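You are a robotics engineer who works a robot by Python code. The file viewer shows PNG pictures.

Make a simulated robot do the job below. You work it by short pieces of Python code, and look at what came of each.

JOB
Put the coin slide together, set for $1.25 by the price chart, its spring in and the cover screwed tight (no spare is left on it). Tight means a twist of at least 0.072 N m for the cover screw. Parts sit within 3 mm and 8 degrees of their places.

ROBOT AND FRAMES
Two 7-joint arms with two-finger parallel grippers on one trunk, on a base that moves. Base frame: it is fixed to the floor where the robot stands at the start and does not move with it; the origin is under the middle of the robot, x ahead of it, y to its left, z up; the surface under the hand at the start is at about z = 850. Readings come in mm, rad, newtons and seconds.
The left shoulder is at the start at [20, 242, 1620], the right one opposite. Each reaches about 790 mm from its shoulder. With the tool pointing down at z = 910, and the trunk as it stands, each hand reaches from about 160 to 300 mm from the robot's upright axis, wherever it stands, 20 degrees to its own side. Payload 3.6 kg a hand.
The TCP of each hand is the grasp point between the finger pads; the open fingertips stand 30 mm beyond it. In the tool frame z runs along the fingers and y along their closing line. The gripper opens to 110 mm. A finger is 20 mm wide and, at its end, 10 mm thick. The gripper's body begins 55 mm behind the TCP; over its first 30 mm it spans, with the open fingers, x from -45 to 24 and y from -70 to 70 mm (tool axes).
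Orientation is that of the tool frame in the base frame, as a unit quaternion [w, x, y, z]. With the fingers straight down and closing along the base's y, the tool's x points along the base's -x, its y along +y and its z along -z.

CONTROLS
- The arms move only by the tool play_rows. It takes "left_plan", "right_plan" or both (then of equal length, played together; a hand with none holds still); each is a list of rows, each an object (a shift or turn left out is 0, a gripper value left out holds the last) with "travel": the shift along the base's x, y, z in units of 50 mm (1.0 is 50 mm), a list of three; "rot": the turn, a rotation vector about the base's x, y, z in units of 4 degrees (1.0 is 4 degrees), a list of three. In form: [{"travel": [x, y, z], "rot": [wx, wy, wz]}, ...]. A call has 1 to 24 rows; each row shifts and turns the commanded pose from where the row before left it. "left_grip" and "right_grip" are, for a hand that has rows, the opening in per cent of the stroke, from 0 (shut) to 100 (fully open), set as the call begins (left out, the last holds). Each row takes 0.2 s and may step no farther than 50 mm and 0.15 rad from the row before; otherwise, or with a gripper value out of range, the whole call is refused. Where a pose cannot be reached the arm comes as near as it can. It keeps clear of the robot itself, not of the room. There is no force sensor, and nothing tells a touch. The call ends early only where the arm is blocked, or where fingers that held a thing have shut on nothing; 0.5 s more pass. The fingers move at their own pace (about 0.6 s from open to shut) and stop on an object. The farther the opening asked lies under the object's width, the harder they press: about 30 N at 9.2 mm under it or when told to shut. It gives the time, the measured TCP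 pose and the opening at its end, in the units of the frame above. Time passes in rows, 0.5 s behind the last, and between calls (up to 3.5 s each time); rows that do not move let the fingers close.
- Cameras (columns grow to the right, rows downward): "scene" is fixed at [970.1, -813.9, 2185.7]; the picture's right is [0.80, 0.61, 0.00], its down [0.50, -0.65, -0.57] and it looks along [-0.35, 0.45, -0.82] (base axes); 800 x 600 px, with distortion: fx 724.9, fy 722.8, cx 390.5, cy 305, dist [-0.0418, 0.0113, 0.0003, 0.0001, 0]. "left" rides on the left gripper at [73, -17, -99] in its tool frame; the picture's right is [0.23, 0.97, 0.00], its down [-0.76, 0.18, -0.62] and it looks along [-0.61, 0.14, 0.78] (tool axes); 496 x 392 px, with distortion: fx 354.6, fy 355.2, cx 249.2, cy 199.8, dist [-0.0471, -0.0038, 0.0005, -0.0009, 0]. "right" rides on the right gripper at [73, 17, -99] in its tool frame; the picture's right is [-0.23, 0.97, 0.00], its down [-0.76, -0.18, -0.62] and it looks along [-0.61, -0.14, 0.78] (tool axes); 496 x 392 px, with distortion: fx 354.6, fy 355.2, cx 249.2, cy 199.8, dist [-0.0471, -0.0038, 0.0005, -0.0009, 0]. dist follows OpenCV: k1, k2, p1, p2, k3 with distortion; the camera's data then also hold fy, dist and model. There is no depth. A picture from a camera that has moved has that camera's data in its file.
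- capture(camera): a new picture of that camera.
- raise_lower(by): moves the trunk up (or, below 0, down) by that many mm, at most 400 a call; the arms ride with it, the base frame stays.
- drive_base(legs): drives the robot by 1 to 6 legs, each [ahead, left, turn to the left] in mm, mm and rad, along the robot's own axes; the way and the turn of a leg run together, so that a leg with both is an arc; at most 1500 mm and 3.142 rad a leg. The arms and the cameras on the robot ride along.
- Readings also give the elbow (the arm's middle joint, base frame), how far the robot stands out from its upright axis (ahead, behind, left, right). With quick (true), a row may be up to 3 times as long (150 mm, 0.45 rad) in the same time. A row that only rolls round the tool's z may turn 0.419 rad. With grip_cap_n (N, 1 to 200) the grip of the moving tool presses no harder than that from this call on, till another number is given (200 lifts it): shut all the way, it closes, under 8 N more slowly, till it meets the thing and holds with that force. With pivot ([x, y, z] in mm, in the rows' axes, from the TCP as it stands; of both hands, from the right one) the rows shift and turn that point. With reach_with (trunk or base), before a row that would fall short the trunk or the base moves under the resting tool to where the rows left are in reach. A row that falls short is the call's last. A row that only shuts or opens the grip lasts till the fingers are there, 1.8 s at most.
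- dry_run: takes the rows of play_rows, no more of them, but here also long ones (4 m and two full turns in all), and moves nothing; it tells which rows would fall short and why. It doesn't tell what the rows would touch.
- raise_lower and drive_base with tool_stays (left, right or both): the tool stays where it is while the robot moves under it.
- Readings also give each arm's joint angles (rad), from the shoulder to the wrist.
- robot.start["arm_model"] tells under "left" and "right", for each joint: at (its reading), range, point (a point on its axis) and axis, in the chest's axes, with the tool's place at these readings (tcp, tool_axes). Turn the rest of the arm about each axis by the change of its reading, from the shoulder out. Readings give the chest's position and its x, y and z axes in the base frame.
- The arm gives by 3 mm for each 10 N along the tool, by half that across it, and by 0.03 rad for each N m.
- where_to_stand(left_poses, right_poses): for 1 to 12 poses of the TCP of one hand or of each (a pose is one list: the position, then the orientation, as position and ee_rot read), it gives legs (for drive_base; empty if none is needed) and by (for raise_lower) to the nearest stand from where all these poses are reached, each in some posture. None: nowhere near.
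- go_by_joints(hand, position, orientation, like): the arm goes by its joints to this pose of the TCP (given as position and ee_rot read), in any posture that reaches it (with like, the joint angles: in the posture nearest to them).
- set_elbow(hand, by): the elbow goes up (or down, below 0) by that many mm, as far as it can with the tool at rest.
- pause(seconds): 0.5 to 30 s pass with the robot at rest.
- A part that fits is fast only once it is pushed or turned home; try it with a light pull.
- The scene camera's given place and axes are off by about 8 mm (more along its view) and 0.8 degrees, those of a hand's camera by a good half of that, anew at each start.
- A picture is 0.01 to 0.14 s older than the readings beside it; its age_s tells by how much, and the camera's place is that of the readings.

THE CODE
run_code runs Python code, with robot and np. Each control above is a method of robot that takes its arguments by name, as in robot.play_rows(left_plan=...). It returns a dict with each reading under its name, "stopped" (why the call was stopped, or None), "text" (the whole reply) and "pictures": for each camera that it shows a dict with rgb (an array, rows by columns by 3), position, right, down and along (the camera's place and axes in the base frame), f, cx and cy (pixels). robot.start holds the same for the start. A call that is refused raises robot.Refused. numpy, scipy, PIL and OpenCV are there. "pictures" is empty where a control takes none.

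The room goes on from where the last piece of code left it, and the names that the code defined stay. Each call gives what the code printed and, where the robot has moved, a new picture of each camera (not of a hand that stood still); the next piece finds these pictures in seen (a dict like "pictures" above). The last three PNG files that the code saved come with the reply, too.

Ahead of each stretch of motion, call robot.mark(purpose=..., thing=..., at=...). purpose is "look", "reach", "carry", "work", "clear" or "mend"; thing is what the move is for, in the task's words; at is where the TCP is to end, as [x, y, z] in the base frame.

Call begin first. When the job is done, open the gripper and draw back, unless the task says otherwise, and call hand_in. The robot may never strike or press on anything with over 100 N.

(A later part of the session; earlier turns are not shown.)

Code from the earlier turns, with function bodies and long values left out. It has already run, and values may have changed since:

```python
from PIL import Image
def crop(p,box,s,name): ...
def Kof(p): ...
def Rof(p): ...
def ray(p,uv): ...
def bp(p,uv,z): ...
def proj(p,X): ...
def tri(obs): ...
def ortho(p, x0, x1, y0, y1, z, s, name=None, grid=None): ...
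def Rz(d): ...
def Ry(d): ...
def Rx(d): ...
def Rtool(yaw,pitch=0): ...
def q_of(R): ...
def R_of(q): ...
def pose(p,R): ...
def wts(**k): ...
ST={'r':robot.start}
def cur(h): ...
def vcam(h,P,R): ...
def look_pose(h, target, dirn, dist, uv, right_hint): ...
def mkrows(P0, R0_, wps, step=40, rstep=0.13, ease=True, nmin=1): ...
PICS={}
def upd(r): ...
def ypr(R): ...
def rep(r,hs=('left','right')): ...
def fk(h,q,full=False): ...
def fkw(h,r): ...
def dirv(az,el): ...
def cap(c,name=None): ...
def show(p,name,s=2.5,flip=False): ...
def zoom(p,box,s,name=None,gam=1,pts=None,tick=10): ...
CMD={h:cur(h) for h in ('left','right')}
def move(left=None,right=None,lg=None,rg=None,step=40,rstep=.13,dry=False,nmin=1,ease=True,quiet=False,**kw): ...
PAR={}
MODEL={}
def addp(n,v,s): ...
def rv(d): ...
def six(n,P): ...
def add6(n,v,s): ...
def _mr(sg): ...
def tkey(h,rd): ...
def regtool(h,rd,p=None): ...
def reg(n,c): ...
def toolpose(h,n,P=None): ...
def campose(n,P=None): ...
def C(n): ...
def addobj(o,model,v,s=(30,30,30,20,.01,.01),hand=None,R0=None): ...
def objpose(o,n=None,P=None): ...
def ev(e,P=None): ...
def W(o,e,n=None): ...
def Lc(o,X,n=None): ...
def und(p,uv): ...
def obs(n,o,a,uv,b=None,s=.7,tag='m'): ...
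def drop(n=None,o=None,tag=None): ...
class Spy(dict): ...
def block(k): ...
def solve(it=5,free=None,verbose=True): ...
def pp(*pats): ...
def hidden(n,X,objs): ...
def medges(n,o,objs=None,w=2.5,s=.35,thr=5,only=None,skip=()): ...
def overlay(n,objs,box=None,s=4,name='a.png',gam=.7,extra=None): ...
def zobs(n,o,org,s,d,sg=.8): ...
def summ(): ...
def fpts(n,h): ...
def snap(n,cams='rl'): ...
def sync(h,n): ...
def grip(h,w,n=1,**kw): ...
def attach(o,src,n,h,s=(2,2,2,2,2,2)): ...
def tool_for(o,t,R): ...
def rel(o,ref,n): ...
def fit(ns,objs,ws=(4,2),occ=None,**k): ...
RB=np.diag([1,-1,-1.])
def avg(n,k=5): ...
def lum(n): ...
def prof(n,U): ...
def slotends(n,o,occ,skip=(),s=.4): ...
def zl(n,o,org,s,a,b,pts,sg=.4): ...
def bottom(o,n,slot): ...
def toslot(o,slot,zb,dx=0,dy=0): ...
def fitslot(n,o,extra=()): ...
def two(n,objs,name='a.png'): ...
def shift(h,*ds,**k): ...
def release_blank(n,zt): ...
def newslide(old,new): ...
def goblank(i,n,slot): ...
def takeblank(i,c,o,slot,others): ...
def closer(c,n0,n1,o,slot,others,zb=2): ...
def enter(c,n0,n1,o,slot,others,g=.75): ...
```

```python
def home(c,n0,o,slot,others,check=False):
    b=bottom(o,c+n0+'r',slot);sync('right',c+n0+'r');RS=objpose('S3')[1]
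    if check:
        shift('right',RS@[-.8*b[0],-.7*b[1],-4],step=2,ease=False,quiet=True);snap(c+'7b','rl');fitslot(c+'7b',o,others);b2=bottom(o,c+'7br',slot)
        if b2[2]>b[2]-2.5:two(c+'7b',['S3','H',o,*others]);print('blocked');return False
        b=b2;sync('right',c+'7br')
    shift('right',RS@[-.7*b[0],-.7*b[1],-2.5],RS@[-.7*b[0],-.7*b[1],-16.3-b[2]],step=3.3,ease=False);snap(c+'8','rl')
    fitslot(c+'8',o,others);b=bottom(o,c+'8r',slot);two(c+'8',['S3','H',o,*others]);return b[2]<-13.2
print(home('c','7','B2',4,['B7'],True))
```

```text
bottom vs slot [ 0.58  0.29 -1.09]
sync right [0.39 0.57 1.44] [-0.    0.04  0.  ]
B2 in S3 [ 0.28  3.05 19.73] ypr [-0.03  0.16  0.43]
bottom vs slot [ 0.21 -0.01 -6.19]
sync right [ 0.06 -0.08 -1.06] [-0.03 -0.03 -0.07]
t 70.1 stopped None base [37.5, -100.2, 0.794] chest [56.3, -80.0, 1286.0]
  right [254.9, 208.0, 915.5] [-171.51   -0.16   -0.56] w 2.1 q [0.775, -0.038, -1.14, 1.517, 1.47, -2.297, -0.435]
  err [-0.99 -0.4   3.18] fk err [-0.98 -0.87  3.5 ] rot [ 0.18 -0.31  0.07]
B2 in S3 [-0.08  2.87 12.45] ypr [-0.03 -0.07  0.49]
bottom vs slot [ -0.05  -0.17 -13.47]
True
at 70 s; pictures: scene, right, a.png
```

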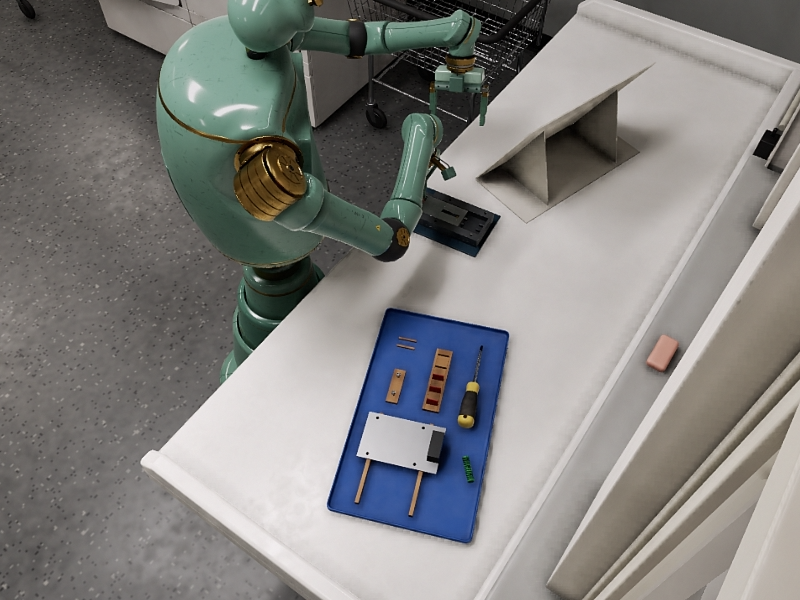

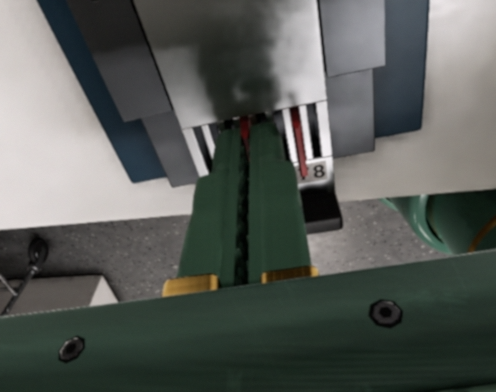

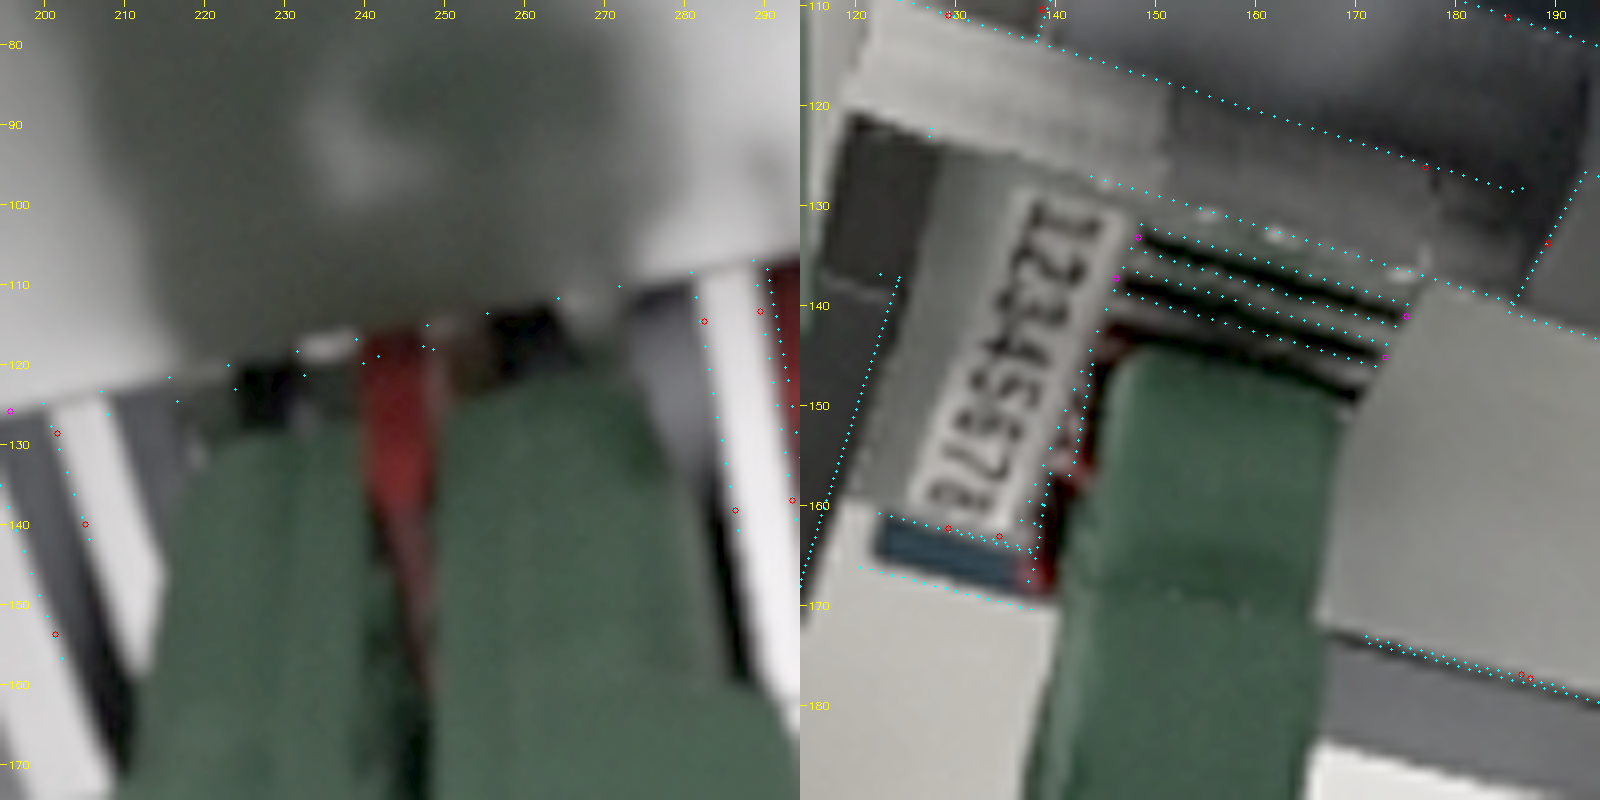

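```python
release_blank('c9',toolpose('right','c8r')[0][2]-.3)
addobj('B4','B',list(W('S3','0,.5*sp,12'))+[PAR['S3_3'],0,0],(.5,.5,.3,1,.5,2))
oc=['S3','H','B7','B4']
fit(['c9r','c9l'],['S3','H'],occ=oc);slotends('c9r','S3',oc,skip=[4,7])
Image.fromarray(np.hstack([overlay('c9r',oc,(170,50,330,190),5,None,.6),overlay('c9l',oc,(105,110,195,180),10,None,.6)])).save('c.png')
goblank(0,'d1',1)
takeblank(0,'d','B3',1,['B7','B4'])
```

```text
grip right 9.5 None [253.7, 207.3, 915.3] t 71.1
t 72.2 stopped None base [37.5, -100.2, 0.794] chest [56.3, -79.4, 1285.7]
  right [254.0, 206.8, 948.0] [-171.51   -0.16   -0.56] w 9.5 q [0.831, -0.035, -1.133, 1.581, 1.625, -2.423, -0.297]
  err [-1.89 -1.6   1.15] fk err [-1.21 -1.06  1.63] rot [ 0.18 -0.31  0.07]
t 76.9 stopped None base [37.5, -100.1, 0.794] chest [56.8, -78.7, 1283.7]
  right [581.2, -167.5, 922.5] [24.35 -0.31  0.18] w 15.6 q [0.33, 1.407, -0.712, 1.955, 1.66, -1.452, 1.311]
  err [-0.49 -0.64 -0.46] fk err [-1.21 -0.44  0.28] rot [0.04 0.36 0.32]
tcp in rack [-1.   -0.27 62.38]
sync right [-0.8  -0.61 -0.13] [0.01 0.31 0.27]
t 78.0 stopped None base [37.5, -100.2, 0.794] chest [56.7, -78.7, 1283.7]
  right [581.4, -166.6, 901.8] [23.9  -0.02 -0.11] w 15.6 q [0.314, 1.358, -0.728, 1.909, 1.597, -1.424, 1.3]
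  err [-0.3   0.2   0.87] fk err [0.45 0.34 0.3 ] rot [-0.11 -0.02 -0.14]
grip right 1.7 None [581.8, -166.5, 901.5] t 78.5
tcp in rack [ 0.81  0.28 40.05]
t 79.5 stopped None base [37.5, -100.2, 0.794] chest [56.8, -78.7, 1283.7]
  right [582.1, -166.6, 928.8] [23.9  -0.02 -0.11] w 1.7 q [0.339, 1.41, -0.71, 1.962, 1.663, -1.463, 1.325]
  err [0.4  0.2  1.87] fk err [0.05 0.98 0.54] rot [-0.11 -0.02 -0.14]
t 84.4 stopped None base [37.5, -100.2, 0.794] chest [56.8, -79.9, 1285.5]
  right [251.0, 228.5, 935.3] [-171.51    0.11   -0.12] w 1.7 q [0.808, -0.112, -1.091, 1.447, 1.511, -2.368, -0.415]
  err [-0.5   0.73 -0.13] fk err [ 0.11 -0.36  0.28] rot [0.11 0.12 0.02]
B3 in S3 [-0.08 23.16 32.7 ] ypr [-0.08  0.19  0.06]
bottom vs slot [-0.17  0.4   6.78]
at 84 s; pictures: scene, right, c.png, a.png, b.png
```

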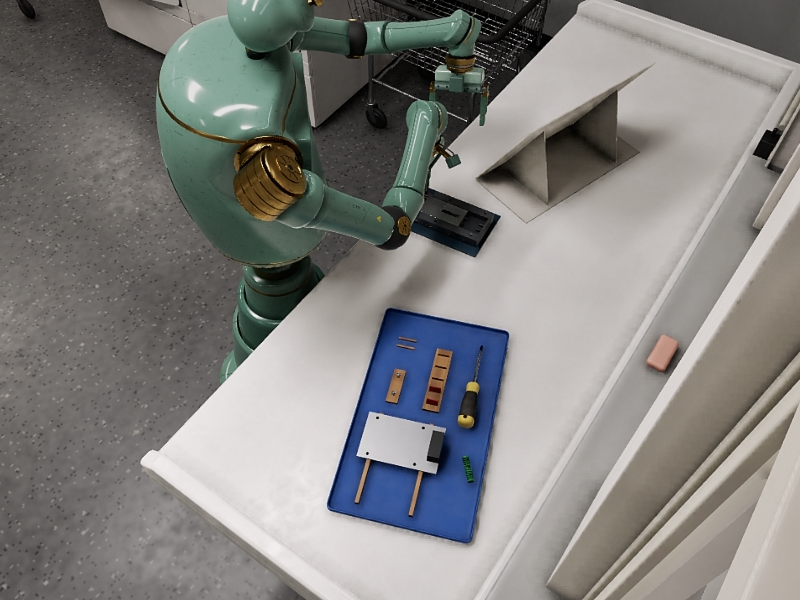

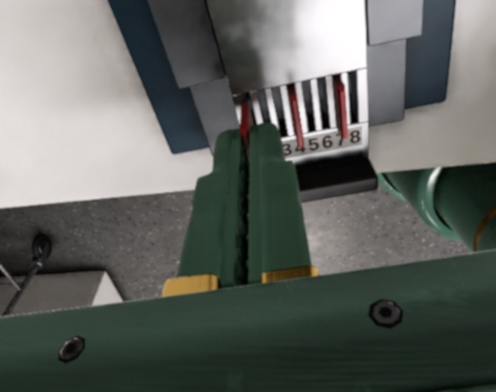

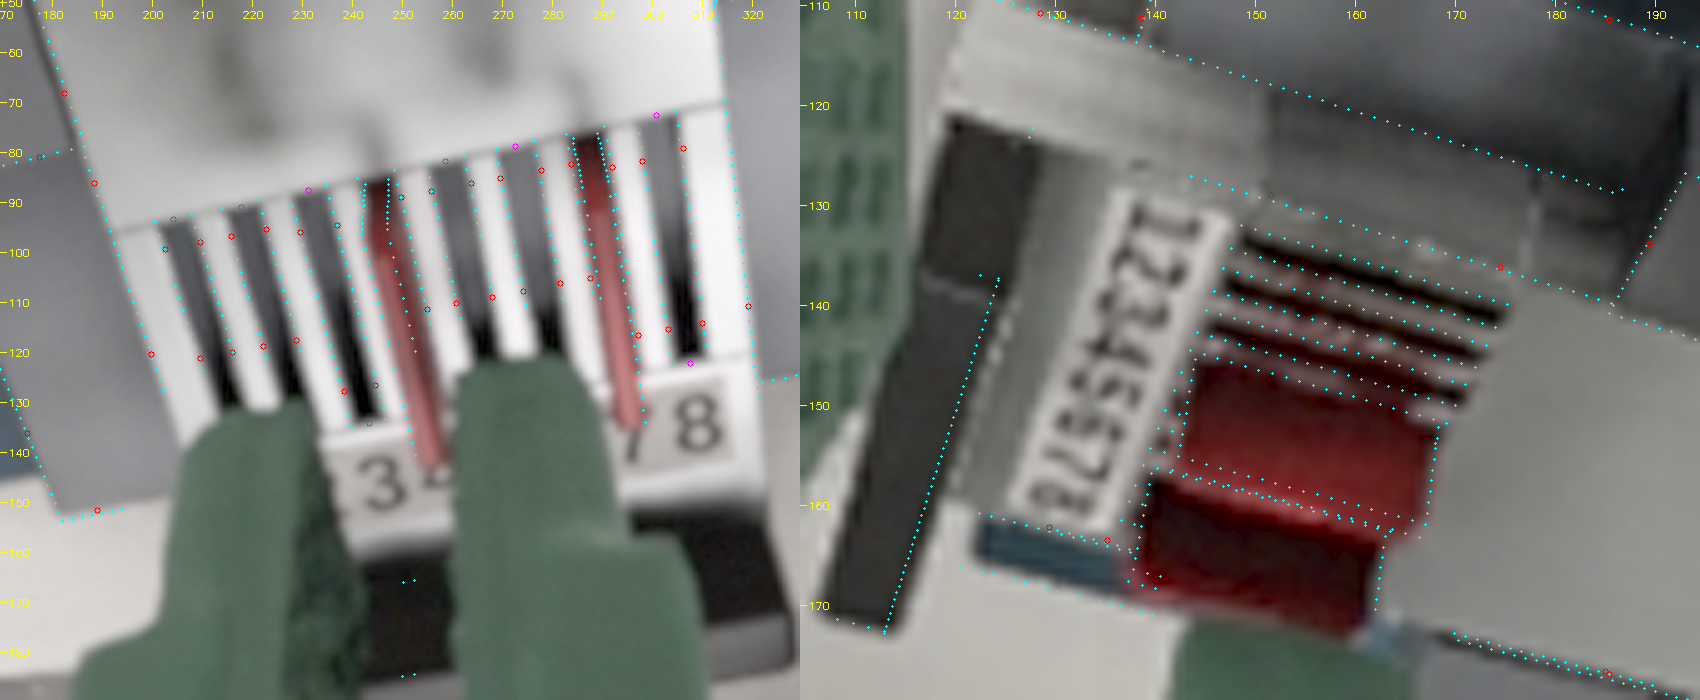

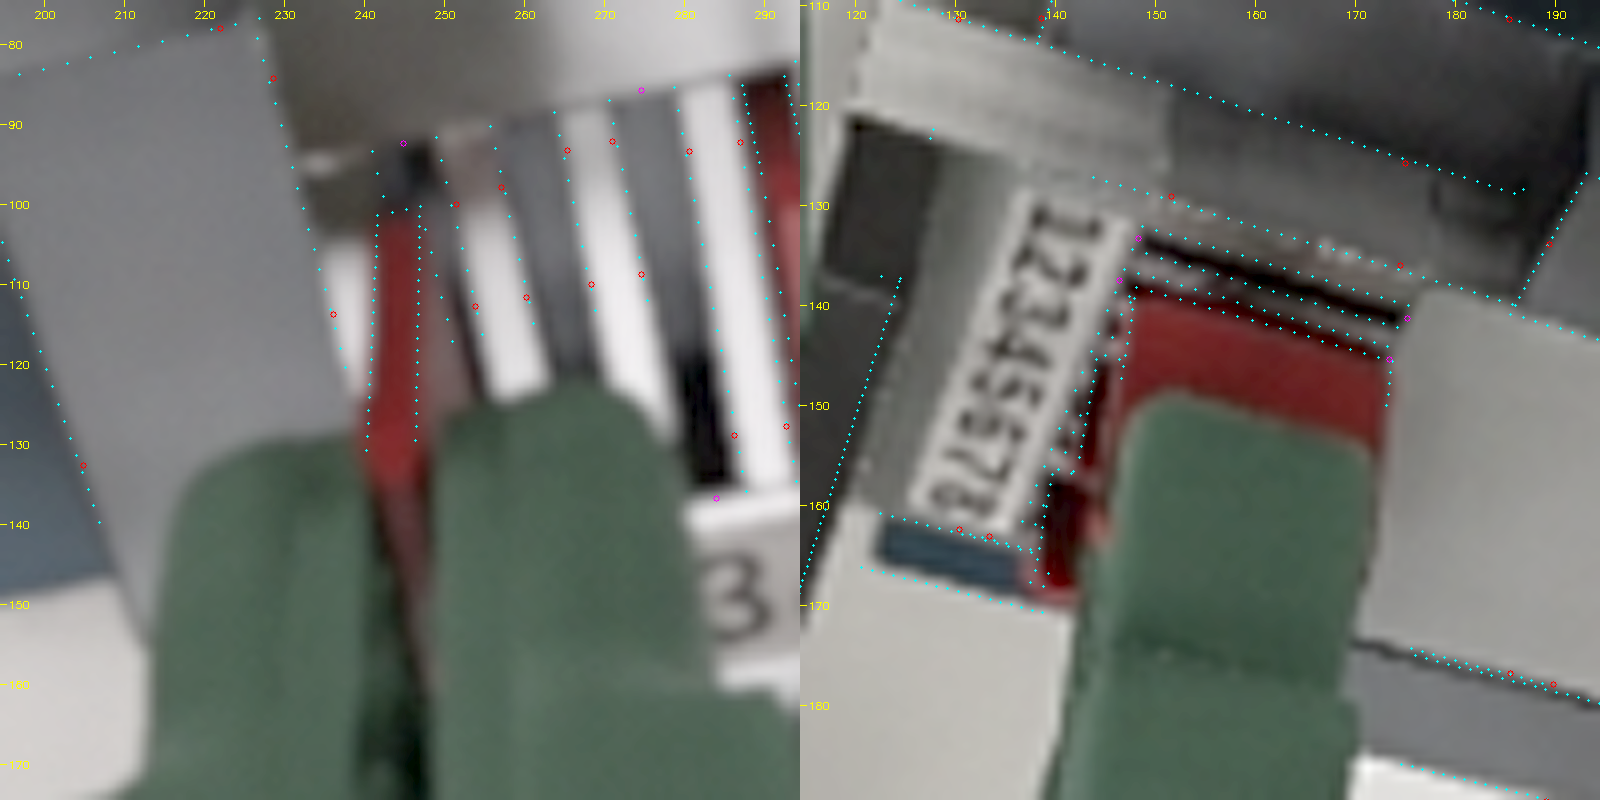

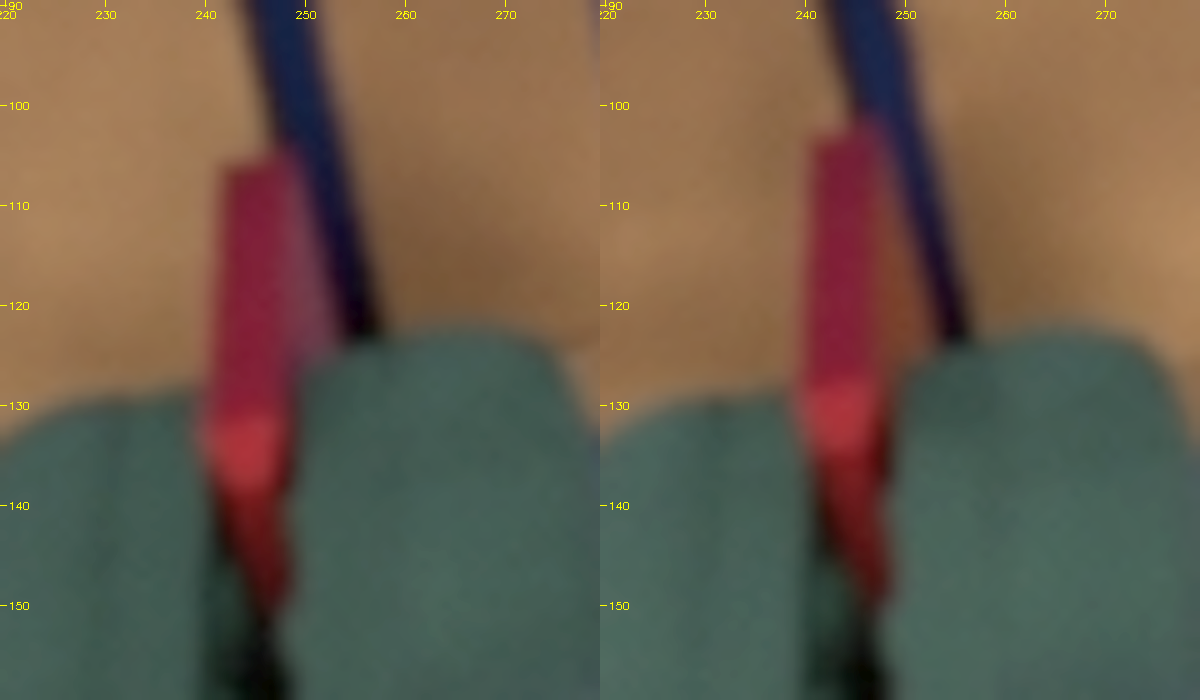

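```python
b=bottom('B3','d5r',1);sync('right','d5r');RS=objpose('S3')[1];oth=['B7','B4']
shift('right',RS@[0,-.2,-2.5],RS@[0,-.2,-5],step=2.6,ease=False);snap('d6','rl');fitslot('d6','B3',oth)
b=enter('d','6','7','B3',1,oth,g=.6)
```

```text
bottom vs slot [-0.17  0.4   6.78]
sync right [-0.05  0.34 -0.21] [ 0.03  0.21 -0.08]
t 85.0 stopped None base [37.5, -100.2, 0.794] chest [56.8, -79.7, 1285.5]
  right [250.6, 227.7, 931.0] [-171.74    0.45   -0.15] w 1.7 q [0.801, -0.11, -1.093, 1.44, 1.492, -2.349, -0.431]
  err [-0.88 -0.21  0.78] fk err [ 0.47 -0.84  0.63] rot [ 0.05  0.26 -0.13]
B3 in S3 [ 0.16 22.89 28.36] ypr [-0.22  0.35  0.06]
bottom vs slot [0.   0.14 2.45]
sync right [ 0.35 -0.06  0.68] [-0.01  0.17 -0.14]
B3 in S3 [-0.1  22.92 23.  ] ypr [-0.21  0.28  0.04]
bottom vs slot [-0.23  0.17 -2.91]
at 86 s; pictures: scene, right, a.png
```

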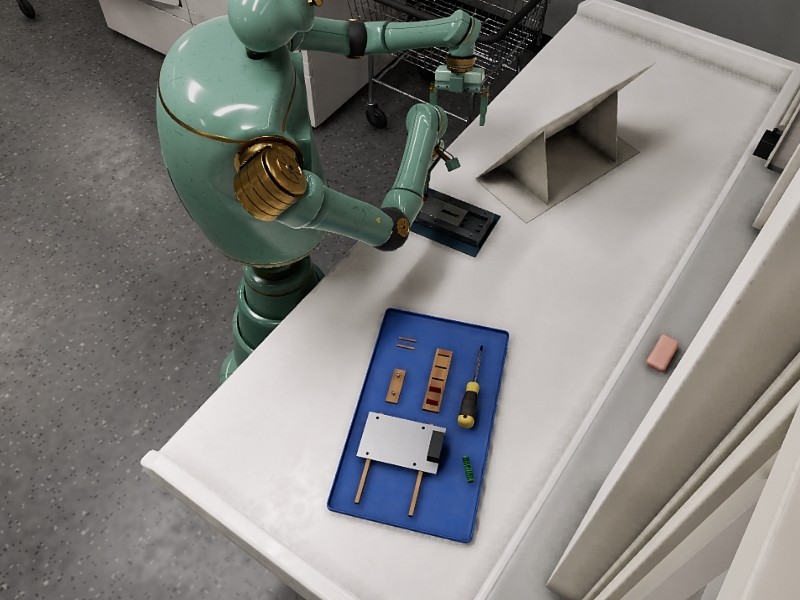

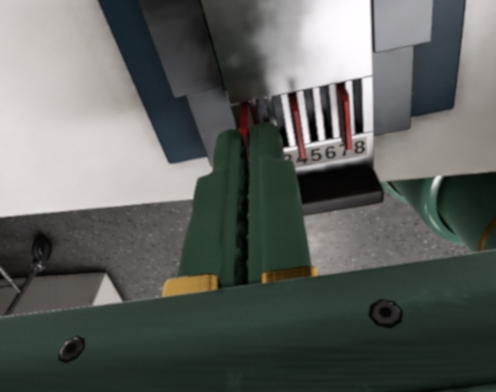

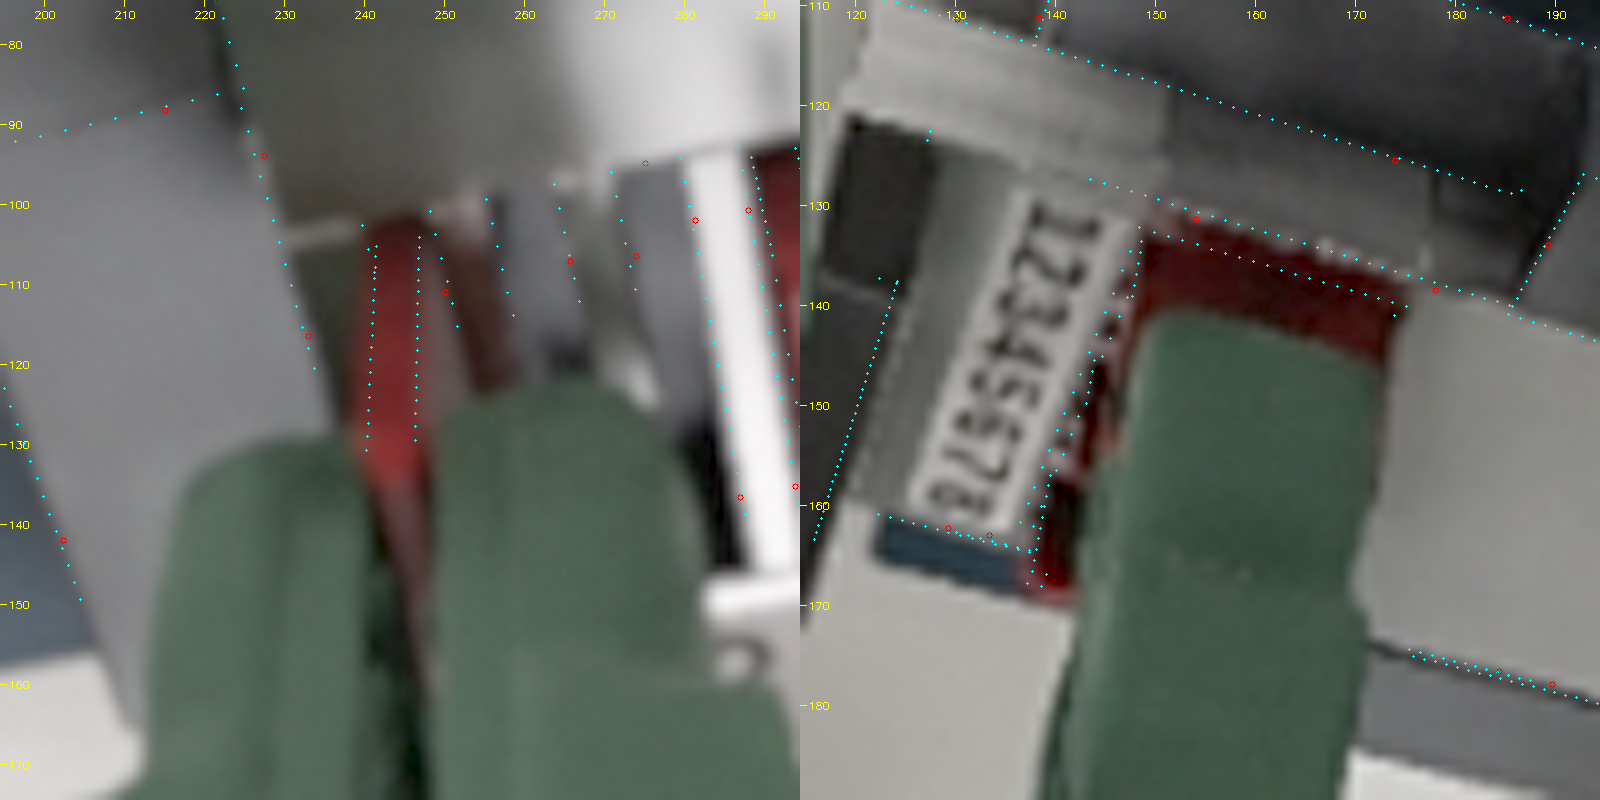

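```python
ok=home('d','7','B3',1,oth);print(ok)
assert ok
release_blank('d9',toolpose('right','d8r')[0][2]-.3)
addobj('B0','B',list(W('S3','0,3.5*sp,12'))+[PAR['S3_3'],0,0],(.5,.5,.3,1,.5,2))
oc=['S3','H','B7','B4','B0']
fit(['d9r','d9l'],['S3','H'],occ=oc);slotends('d9r','S3',oc,skip=[1,4,7])
Image.fromarray(np.hstack([overlay('d9r',oc,(210,40,370,180),5,None,.6),overlay('d9l',oc,(105,110,195,180),10,None,.6)])).save('c.png')
for nm,o in (('a',[('t4',(349.3,241.2)),('t3',(139,204)),('s0',(470.3,481.3))]),('b',[('t4',(400.3,219.3)),('t3',(190,194.5)),('s0',(464.8,456.5))])): print(tri([(C(n),u) for n,u in o]))
move(right=[([420,90,965],Rtool(170)),([700,-230,965],Rtool(138)),([746,-295,930],Rtool(135))],dry=True,step=45)
```

```text
bottom vs slot [-0.23  0.17 -2.91]
sync right [-0.28  0.05 -0.4 ] [-0.   -0.06  0.02]
t 87.7 stopped None base [37.5, -100.2, 0.794] chest [55.5, -80.4, 1286.1]
  right [251.6, 228.0, 915.5] [-171.74    0.11   -0.12] w 1.7 q [0.782, -0.112, -1.103, 1.405, 1.419, -2.278, -0.497]
  err [-0.12  0.27  3.34] fk err [-0.91 -0.07  3.75] rot [ 0.09 -0.2  -0.01]
B3 in S3 [-0.24 22.94 12.05] ypr [-0.28  0.15  0.13]
bottom vs slot [ -0.31   0.23 -13.85]
True
grip right 9.8 None [251.0, 227.3, 914.2] t 88.6
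t 89.8 stopped None base [37.5, -100.2, 0.794] chest [55.7, -80.4, 1286.1]
  right [251.7, 228.2, 946.8] [-171.62    0.02    0.23] w 9.8 q [0.838, -0.11, -1.1, 1.461, 1.576, -2.412, -0.36]
  err [-0.02  0.47  0.46] fk err [-0.44 -1.01  1.23] rot [-0.24 -0.34  0.11]
(array([ 764.46, -312.71,  862.34]), [[-0.6, 0.3], [0.6, 0.0], [-0.1, -0.1]])
(array([ 727.13, -276.18,  861.77]), [[0.3, -0.9], [-0.8, 0.3], [0.2, -0.2]])
18 rows: every row is in reach
at 90 s; pictures: scene, right, a.png, c.png
```

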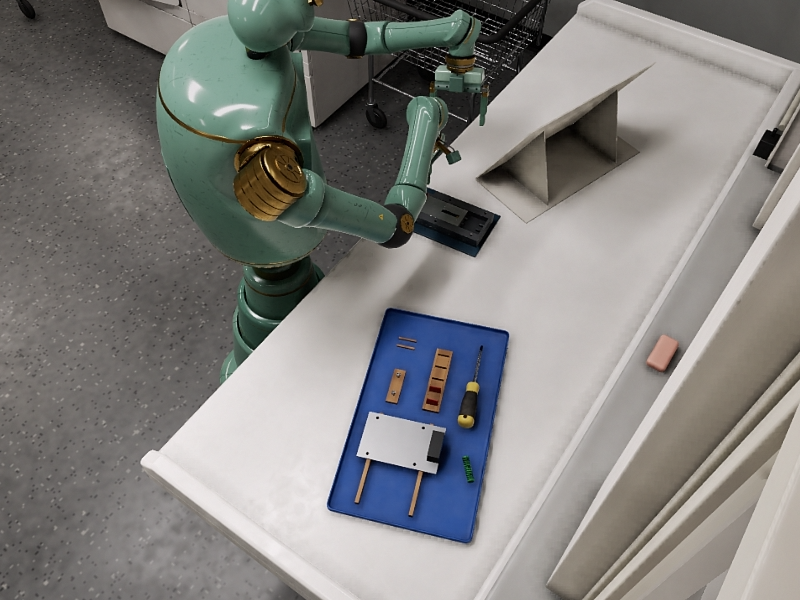

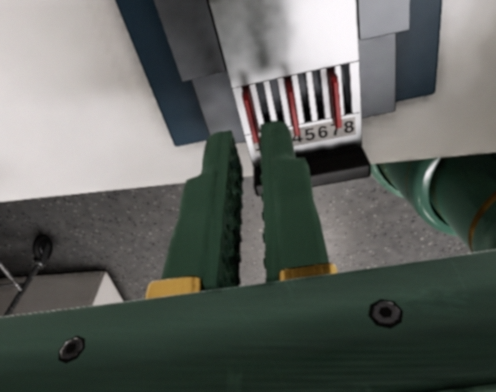

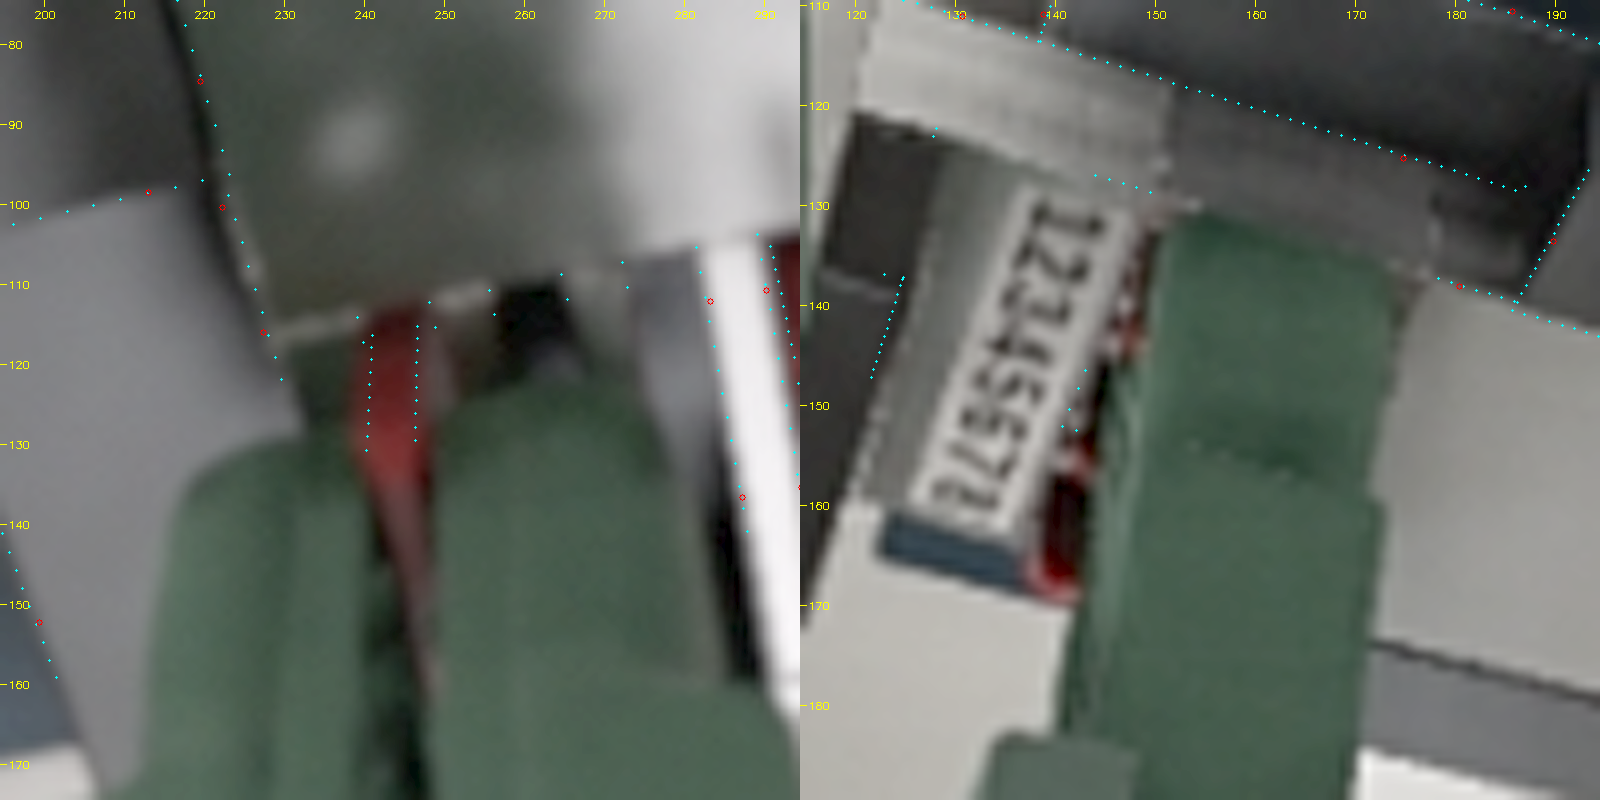

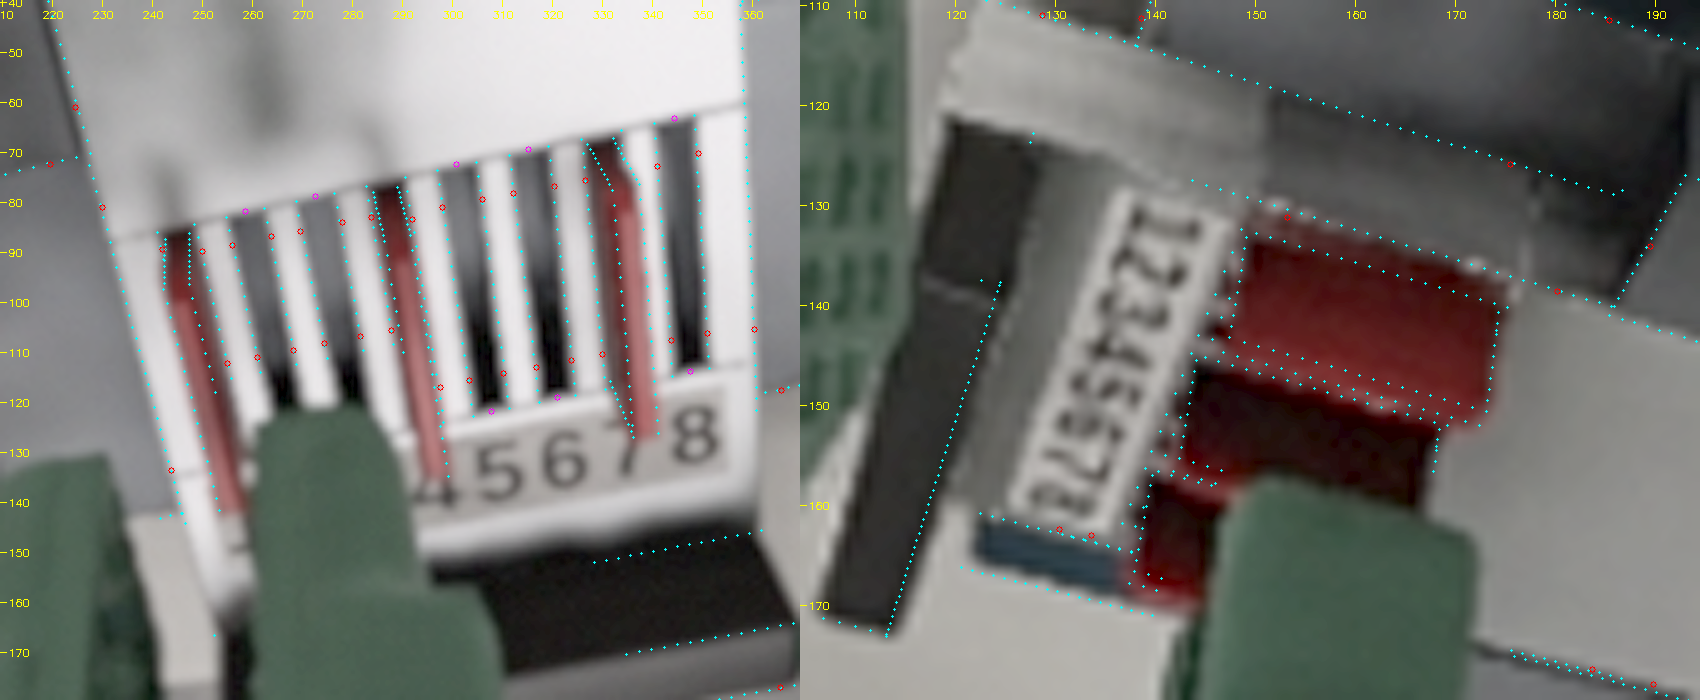

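```python
robot.mark(purpose='reach',thing='spring',at=[746,-294,886])
r=move(right=[([420,90,965],Rtool(170)),([700,-230,960],Rtool(138)),([746,-294.5,925],Rtool(135.5))],step=45,rg=30);snap('e1','rs')
avg('e1r');fit(['e1r'],['C0','K'])
overlay('e1r',['C0','K'],(0,0,496,300),3);zoom(PICS['e1r'],(190,40,310,180),8,'b.png',.7);
```

```text
t 94.5 stopped None base [37.5, -100.2, 0.794] chest [56.0, -80.7, 1285.8]
  right [745.1, -294.0, 924.9] [135.7   -0.3    0.13] w 29.6 q [0.237, 1.178, -0.168, 1.166, 1.73, -1.719, -1.36]
  err [-0.9  0.5 -0.1] fk err [-1.27 -0.4   0.98] rot [-0.3  -0.13  0.19]
at 95 s; pictures: scene, right, a.png, b.png
```

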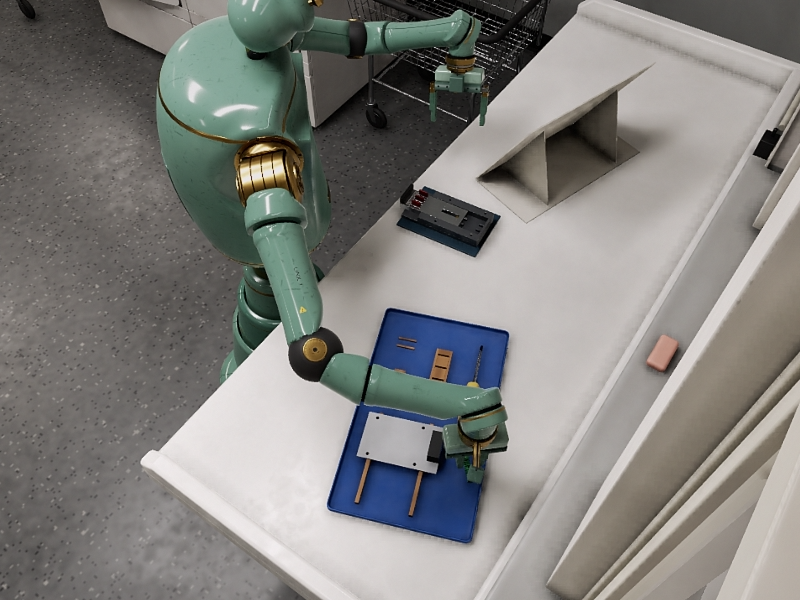

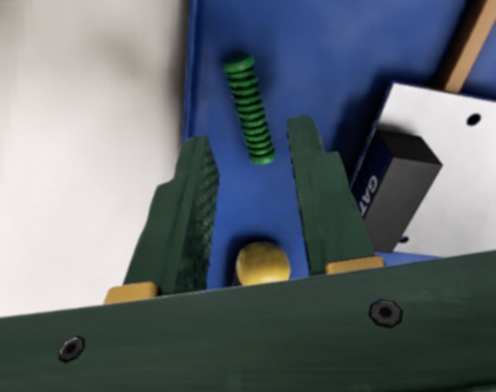

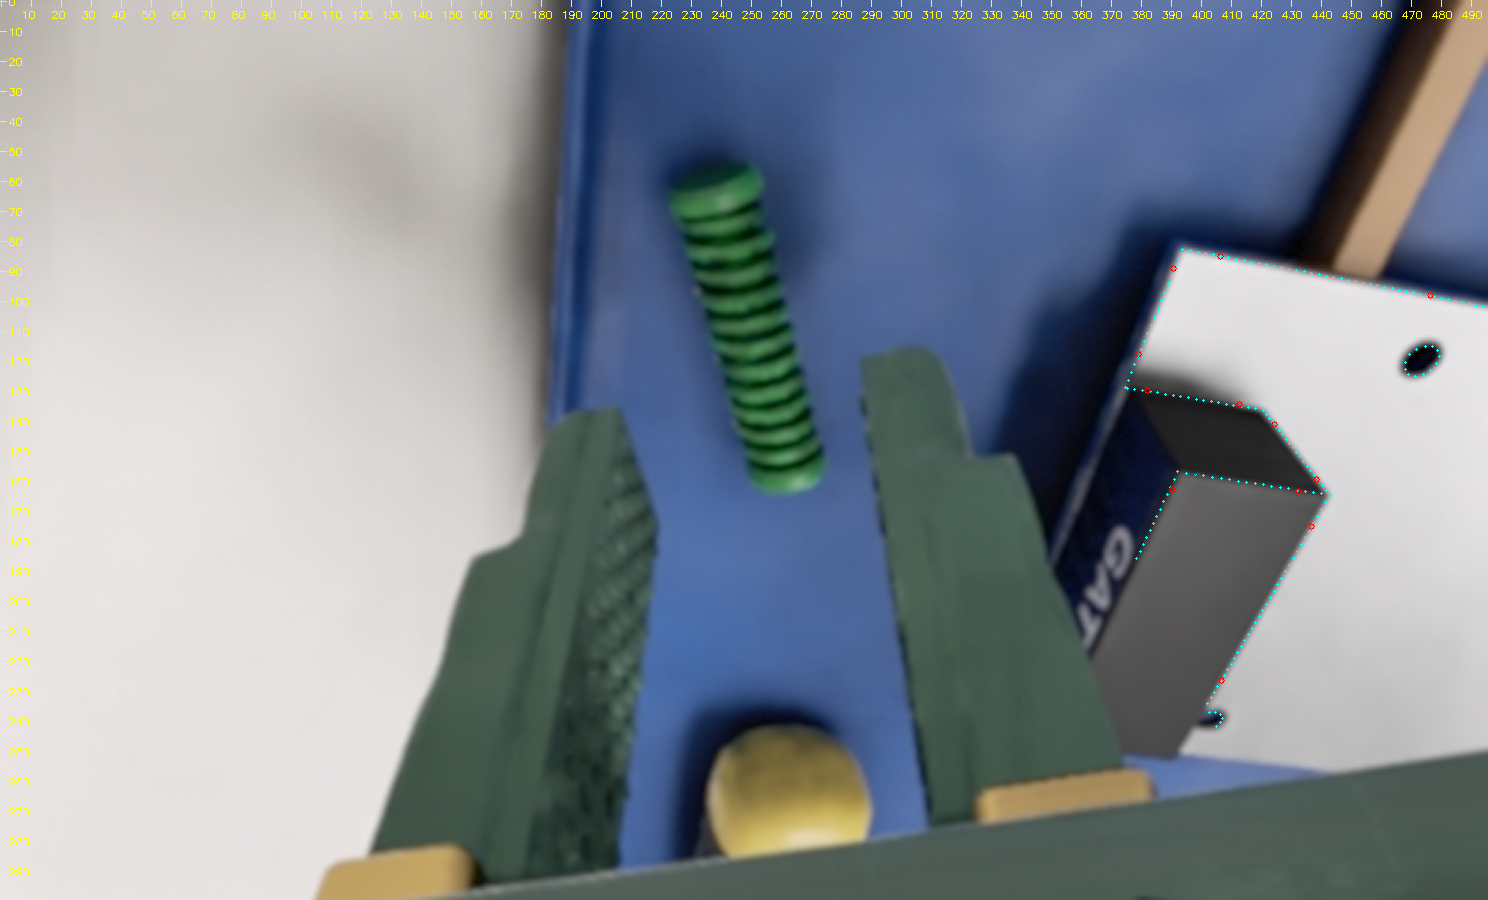

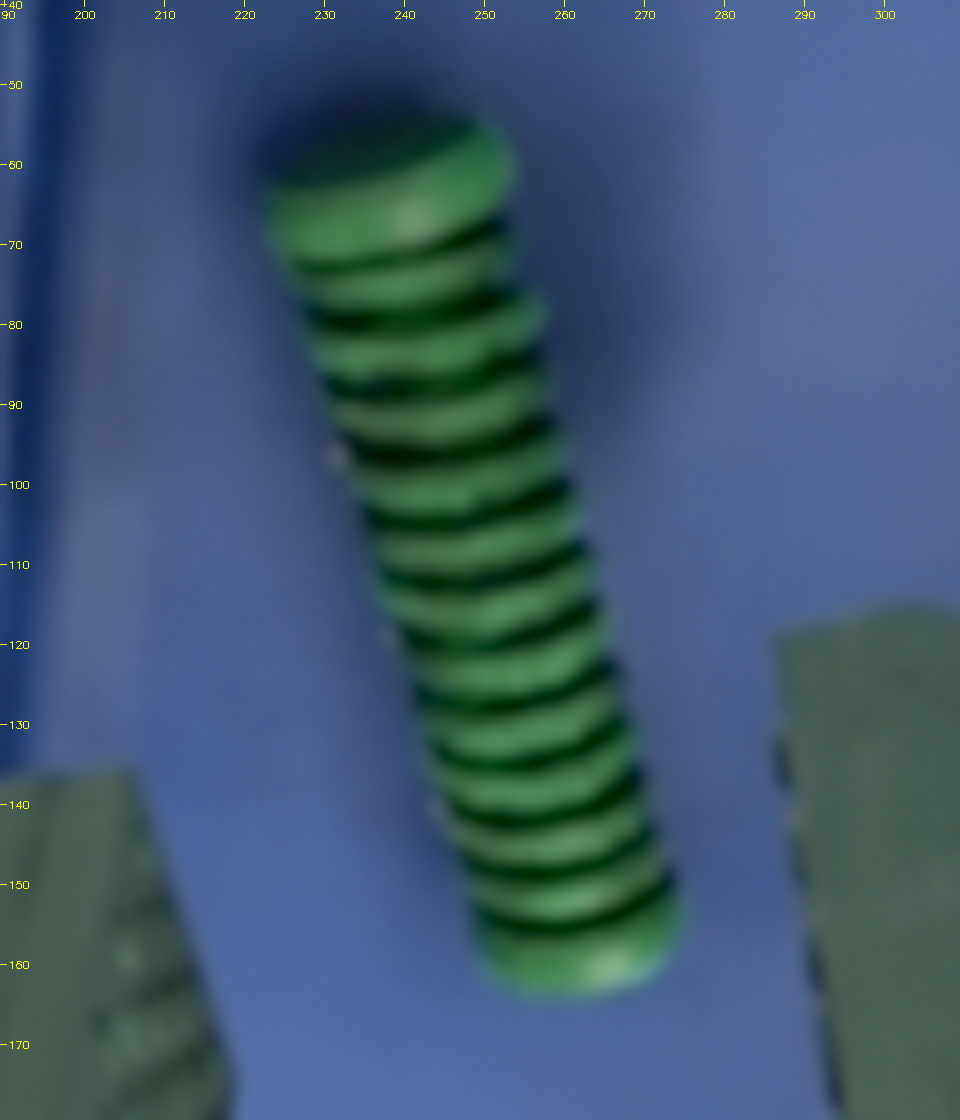

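```python
addp('gl',25.5,3);addp('gr',6.5,1)
MODEL['G']=dict(edges={},draw={'a':('-gl,gr,0','gl,gr,0'),'b':('-gl,-gr,0','gl,-gr,0')},boxes=[('-gl,-.7*gr,-.7*gr','gl,.7*gr,.7*gr'),('-gl,-.95*gr,-1','gl,.95*gr,1')])
for s in('','-'):
    for i in range(12):
        a,b=np.radians([30*i,30*i+30]);MODEL['G']['draw'][f'r{s}{i}']=(f'{s}gl,gr*{np.cos(a):.4f},gr*{np.sin(a):.4f}',f'{s}gl,gr*{np.cos(b):.4f},gr*{np.sin(b):.4f}')
addobj('G0','G',[746,-294.5,859.5,-44.5,0,0],(5,5,.7,5,.05,.01))
zobs('e1r','G0',(190,40),8,{'gl,0,gr':(375,172),'-gl,0,gr':(583,998)},.8)
zl('e1r','G0',(190,40),8,'-gl,gr,0','gl,gr,0',[(265,215),(475,940)],.6);zl('e1r','G0',(190,40),8,'-gl,-gr,0','gl,-gr,0',[(518,165),(688,910)],.6)
obs('t4','G0','gl,0,0',(349.3,241.2),s=1.2);obs('t4','G0','-gl,0,0',(400.3,219.3),s=1.2)
solve(4,verbose=False);pp('G0_[0-3]','gl|gr')
overlay('e1r',['G0'],(190,40,310,180),8);overlay('t4',['G0'],(335,200,415,260),14,'b.png');overlay('t3',['G0'],(125,175,205,225),14,'c.png');
print('slide rear u',Lc('H',W('S3','sr,0,0')),PAR['ri'])
```

```text
G0_0=746.29(0.37) G0_1=-294.31(0.39) G0_2=860.03(0.60) G0_3=-43.24(0.30)
gl=26.27(0.29) gr=7.04(0.14)
slide rear u [55.53 -0.51 -0.97] 108.49965288840845
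at 95 s; pictures: a.png, b.png, c.png
```

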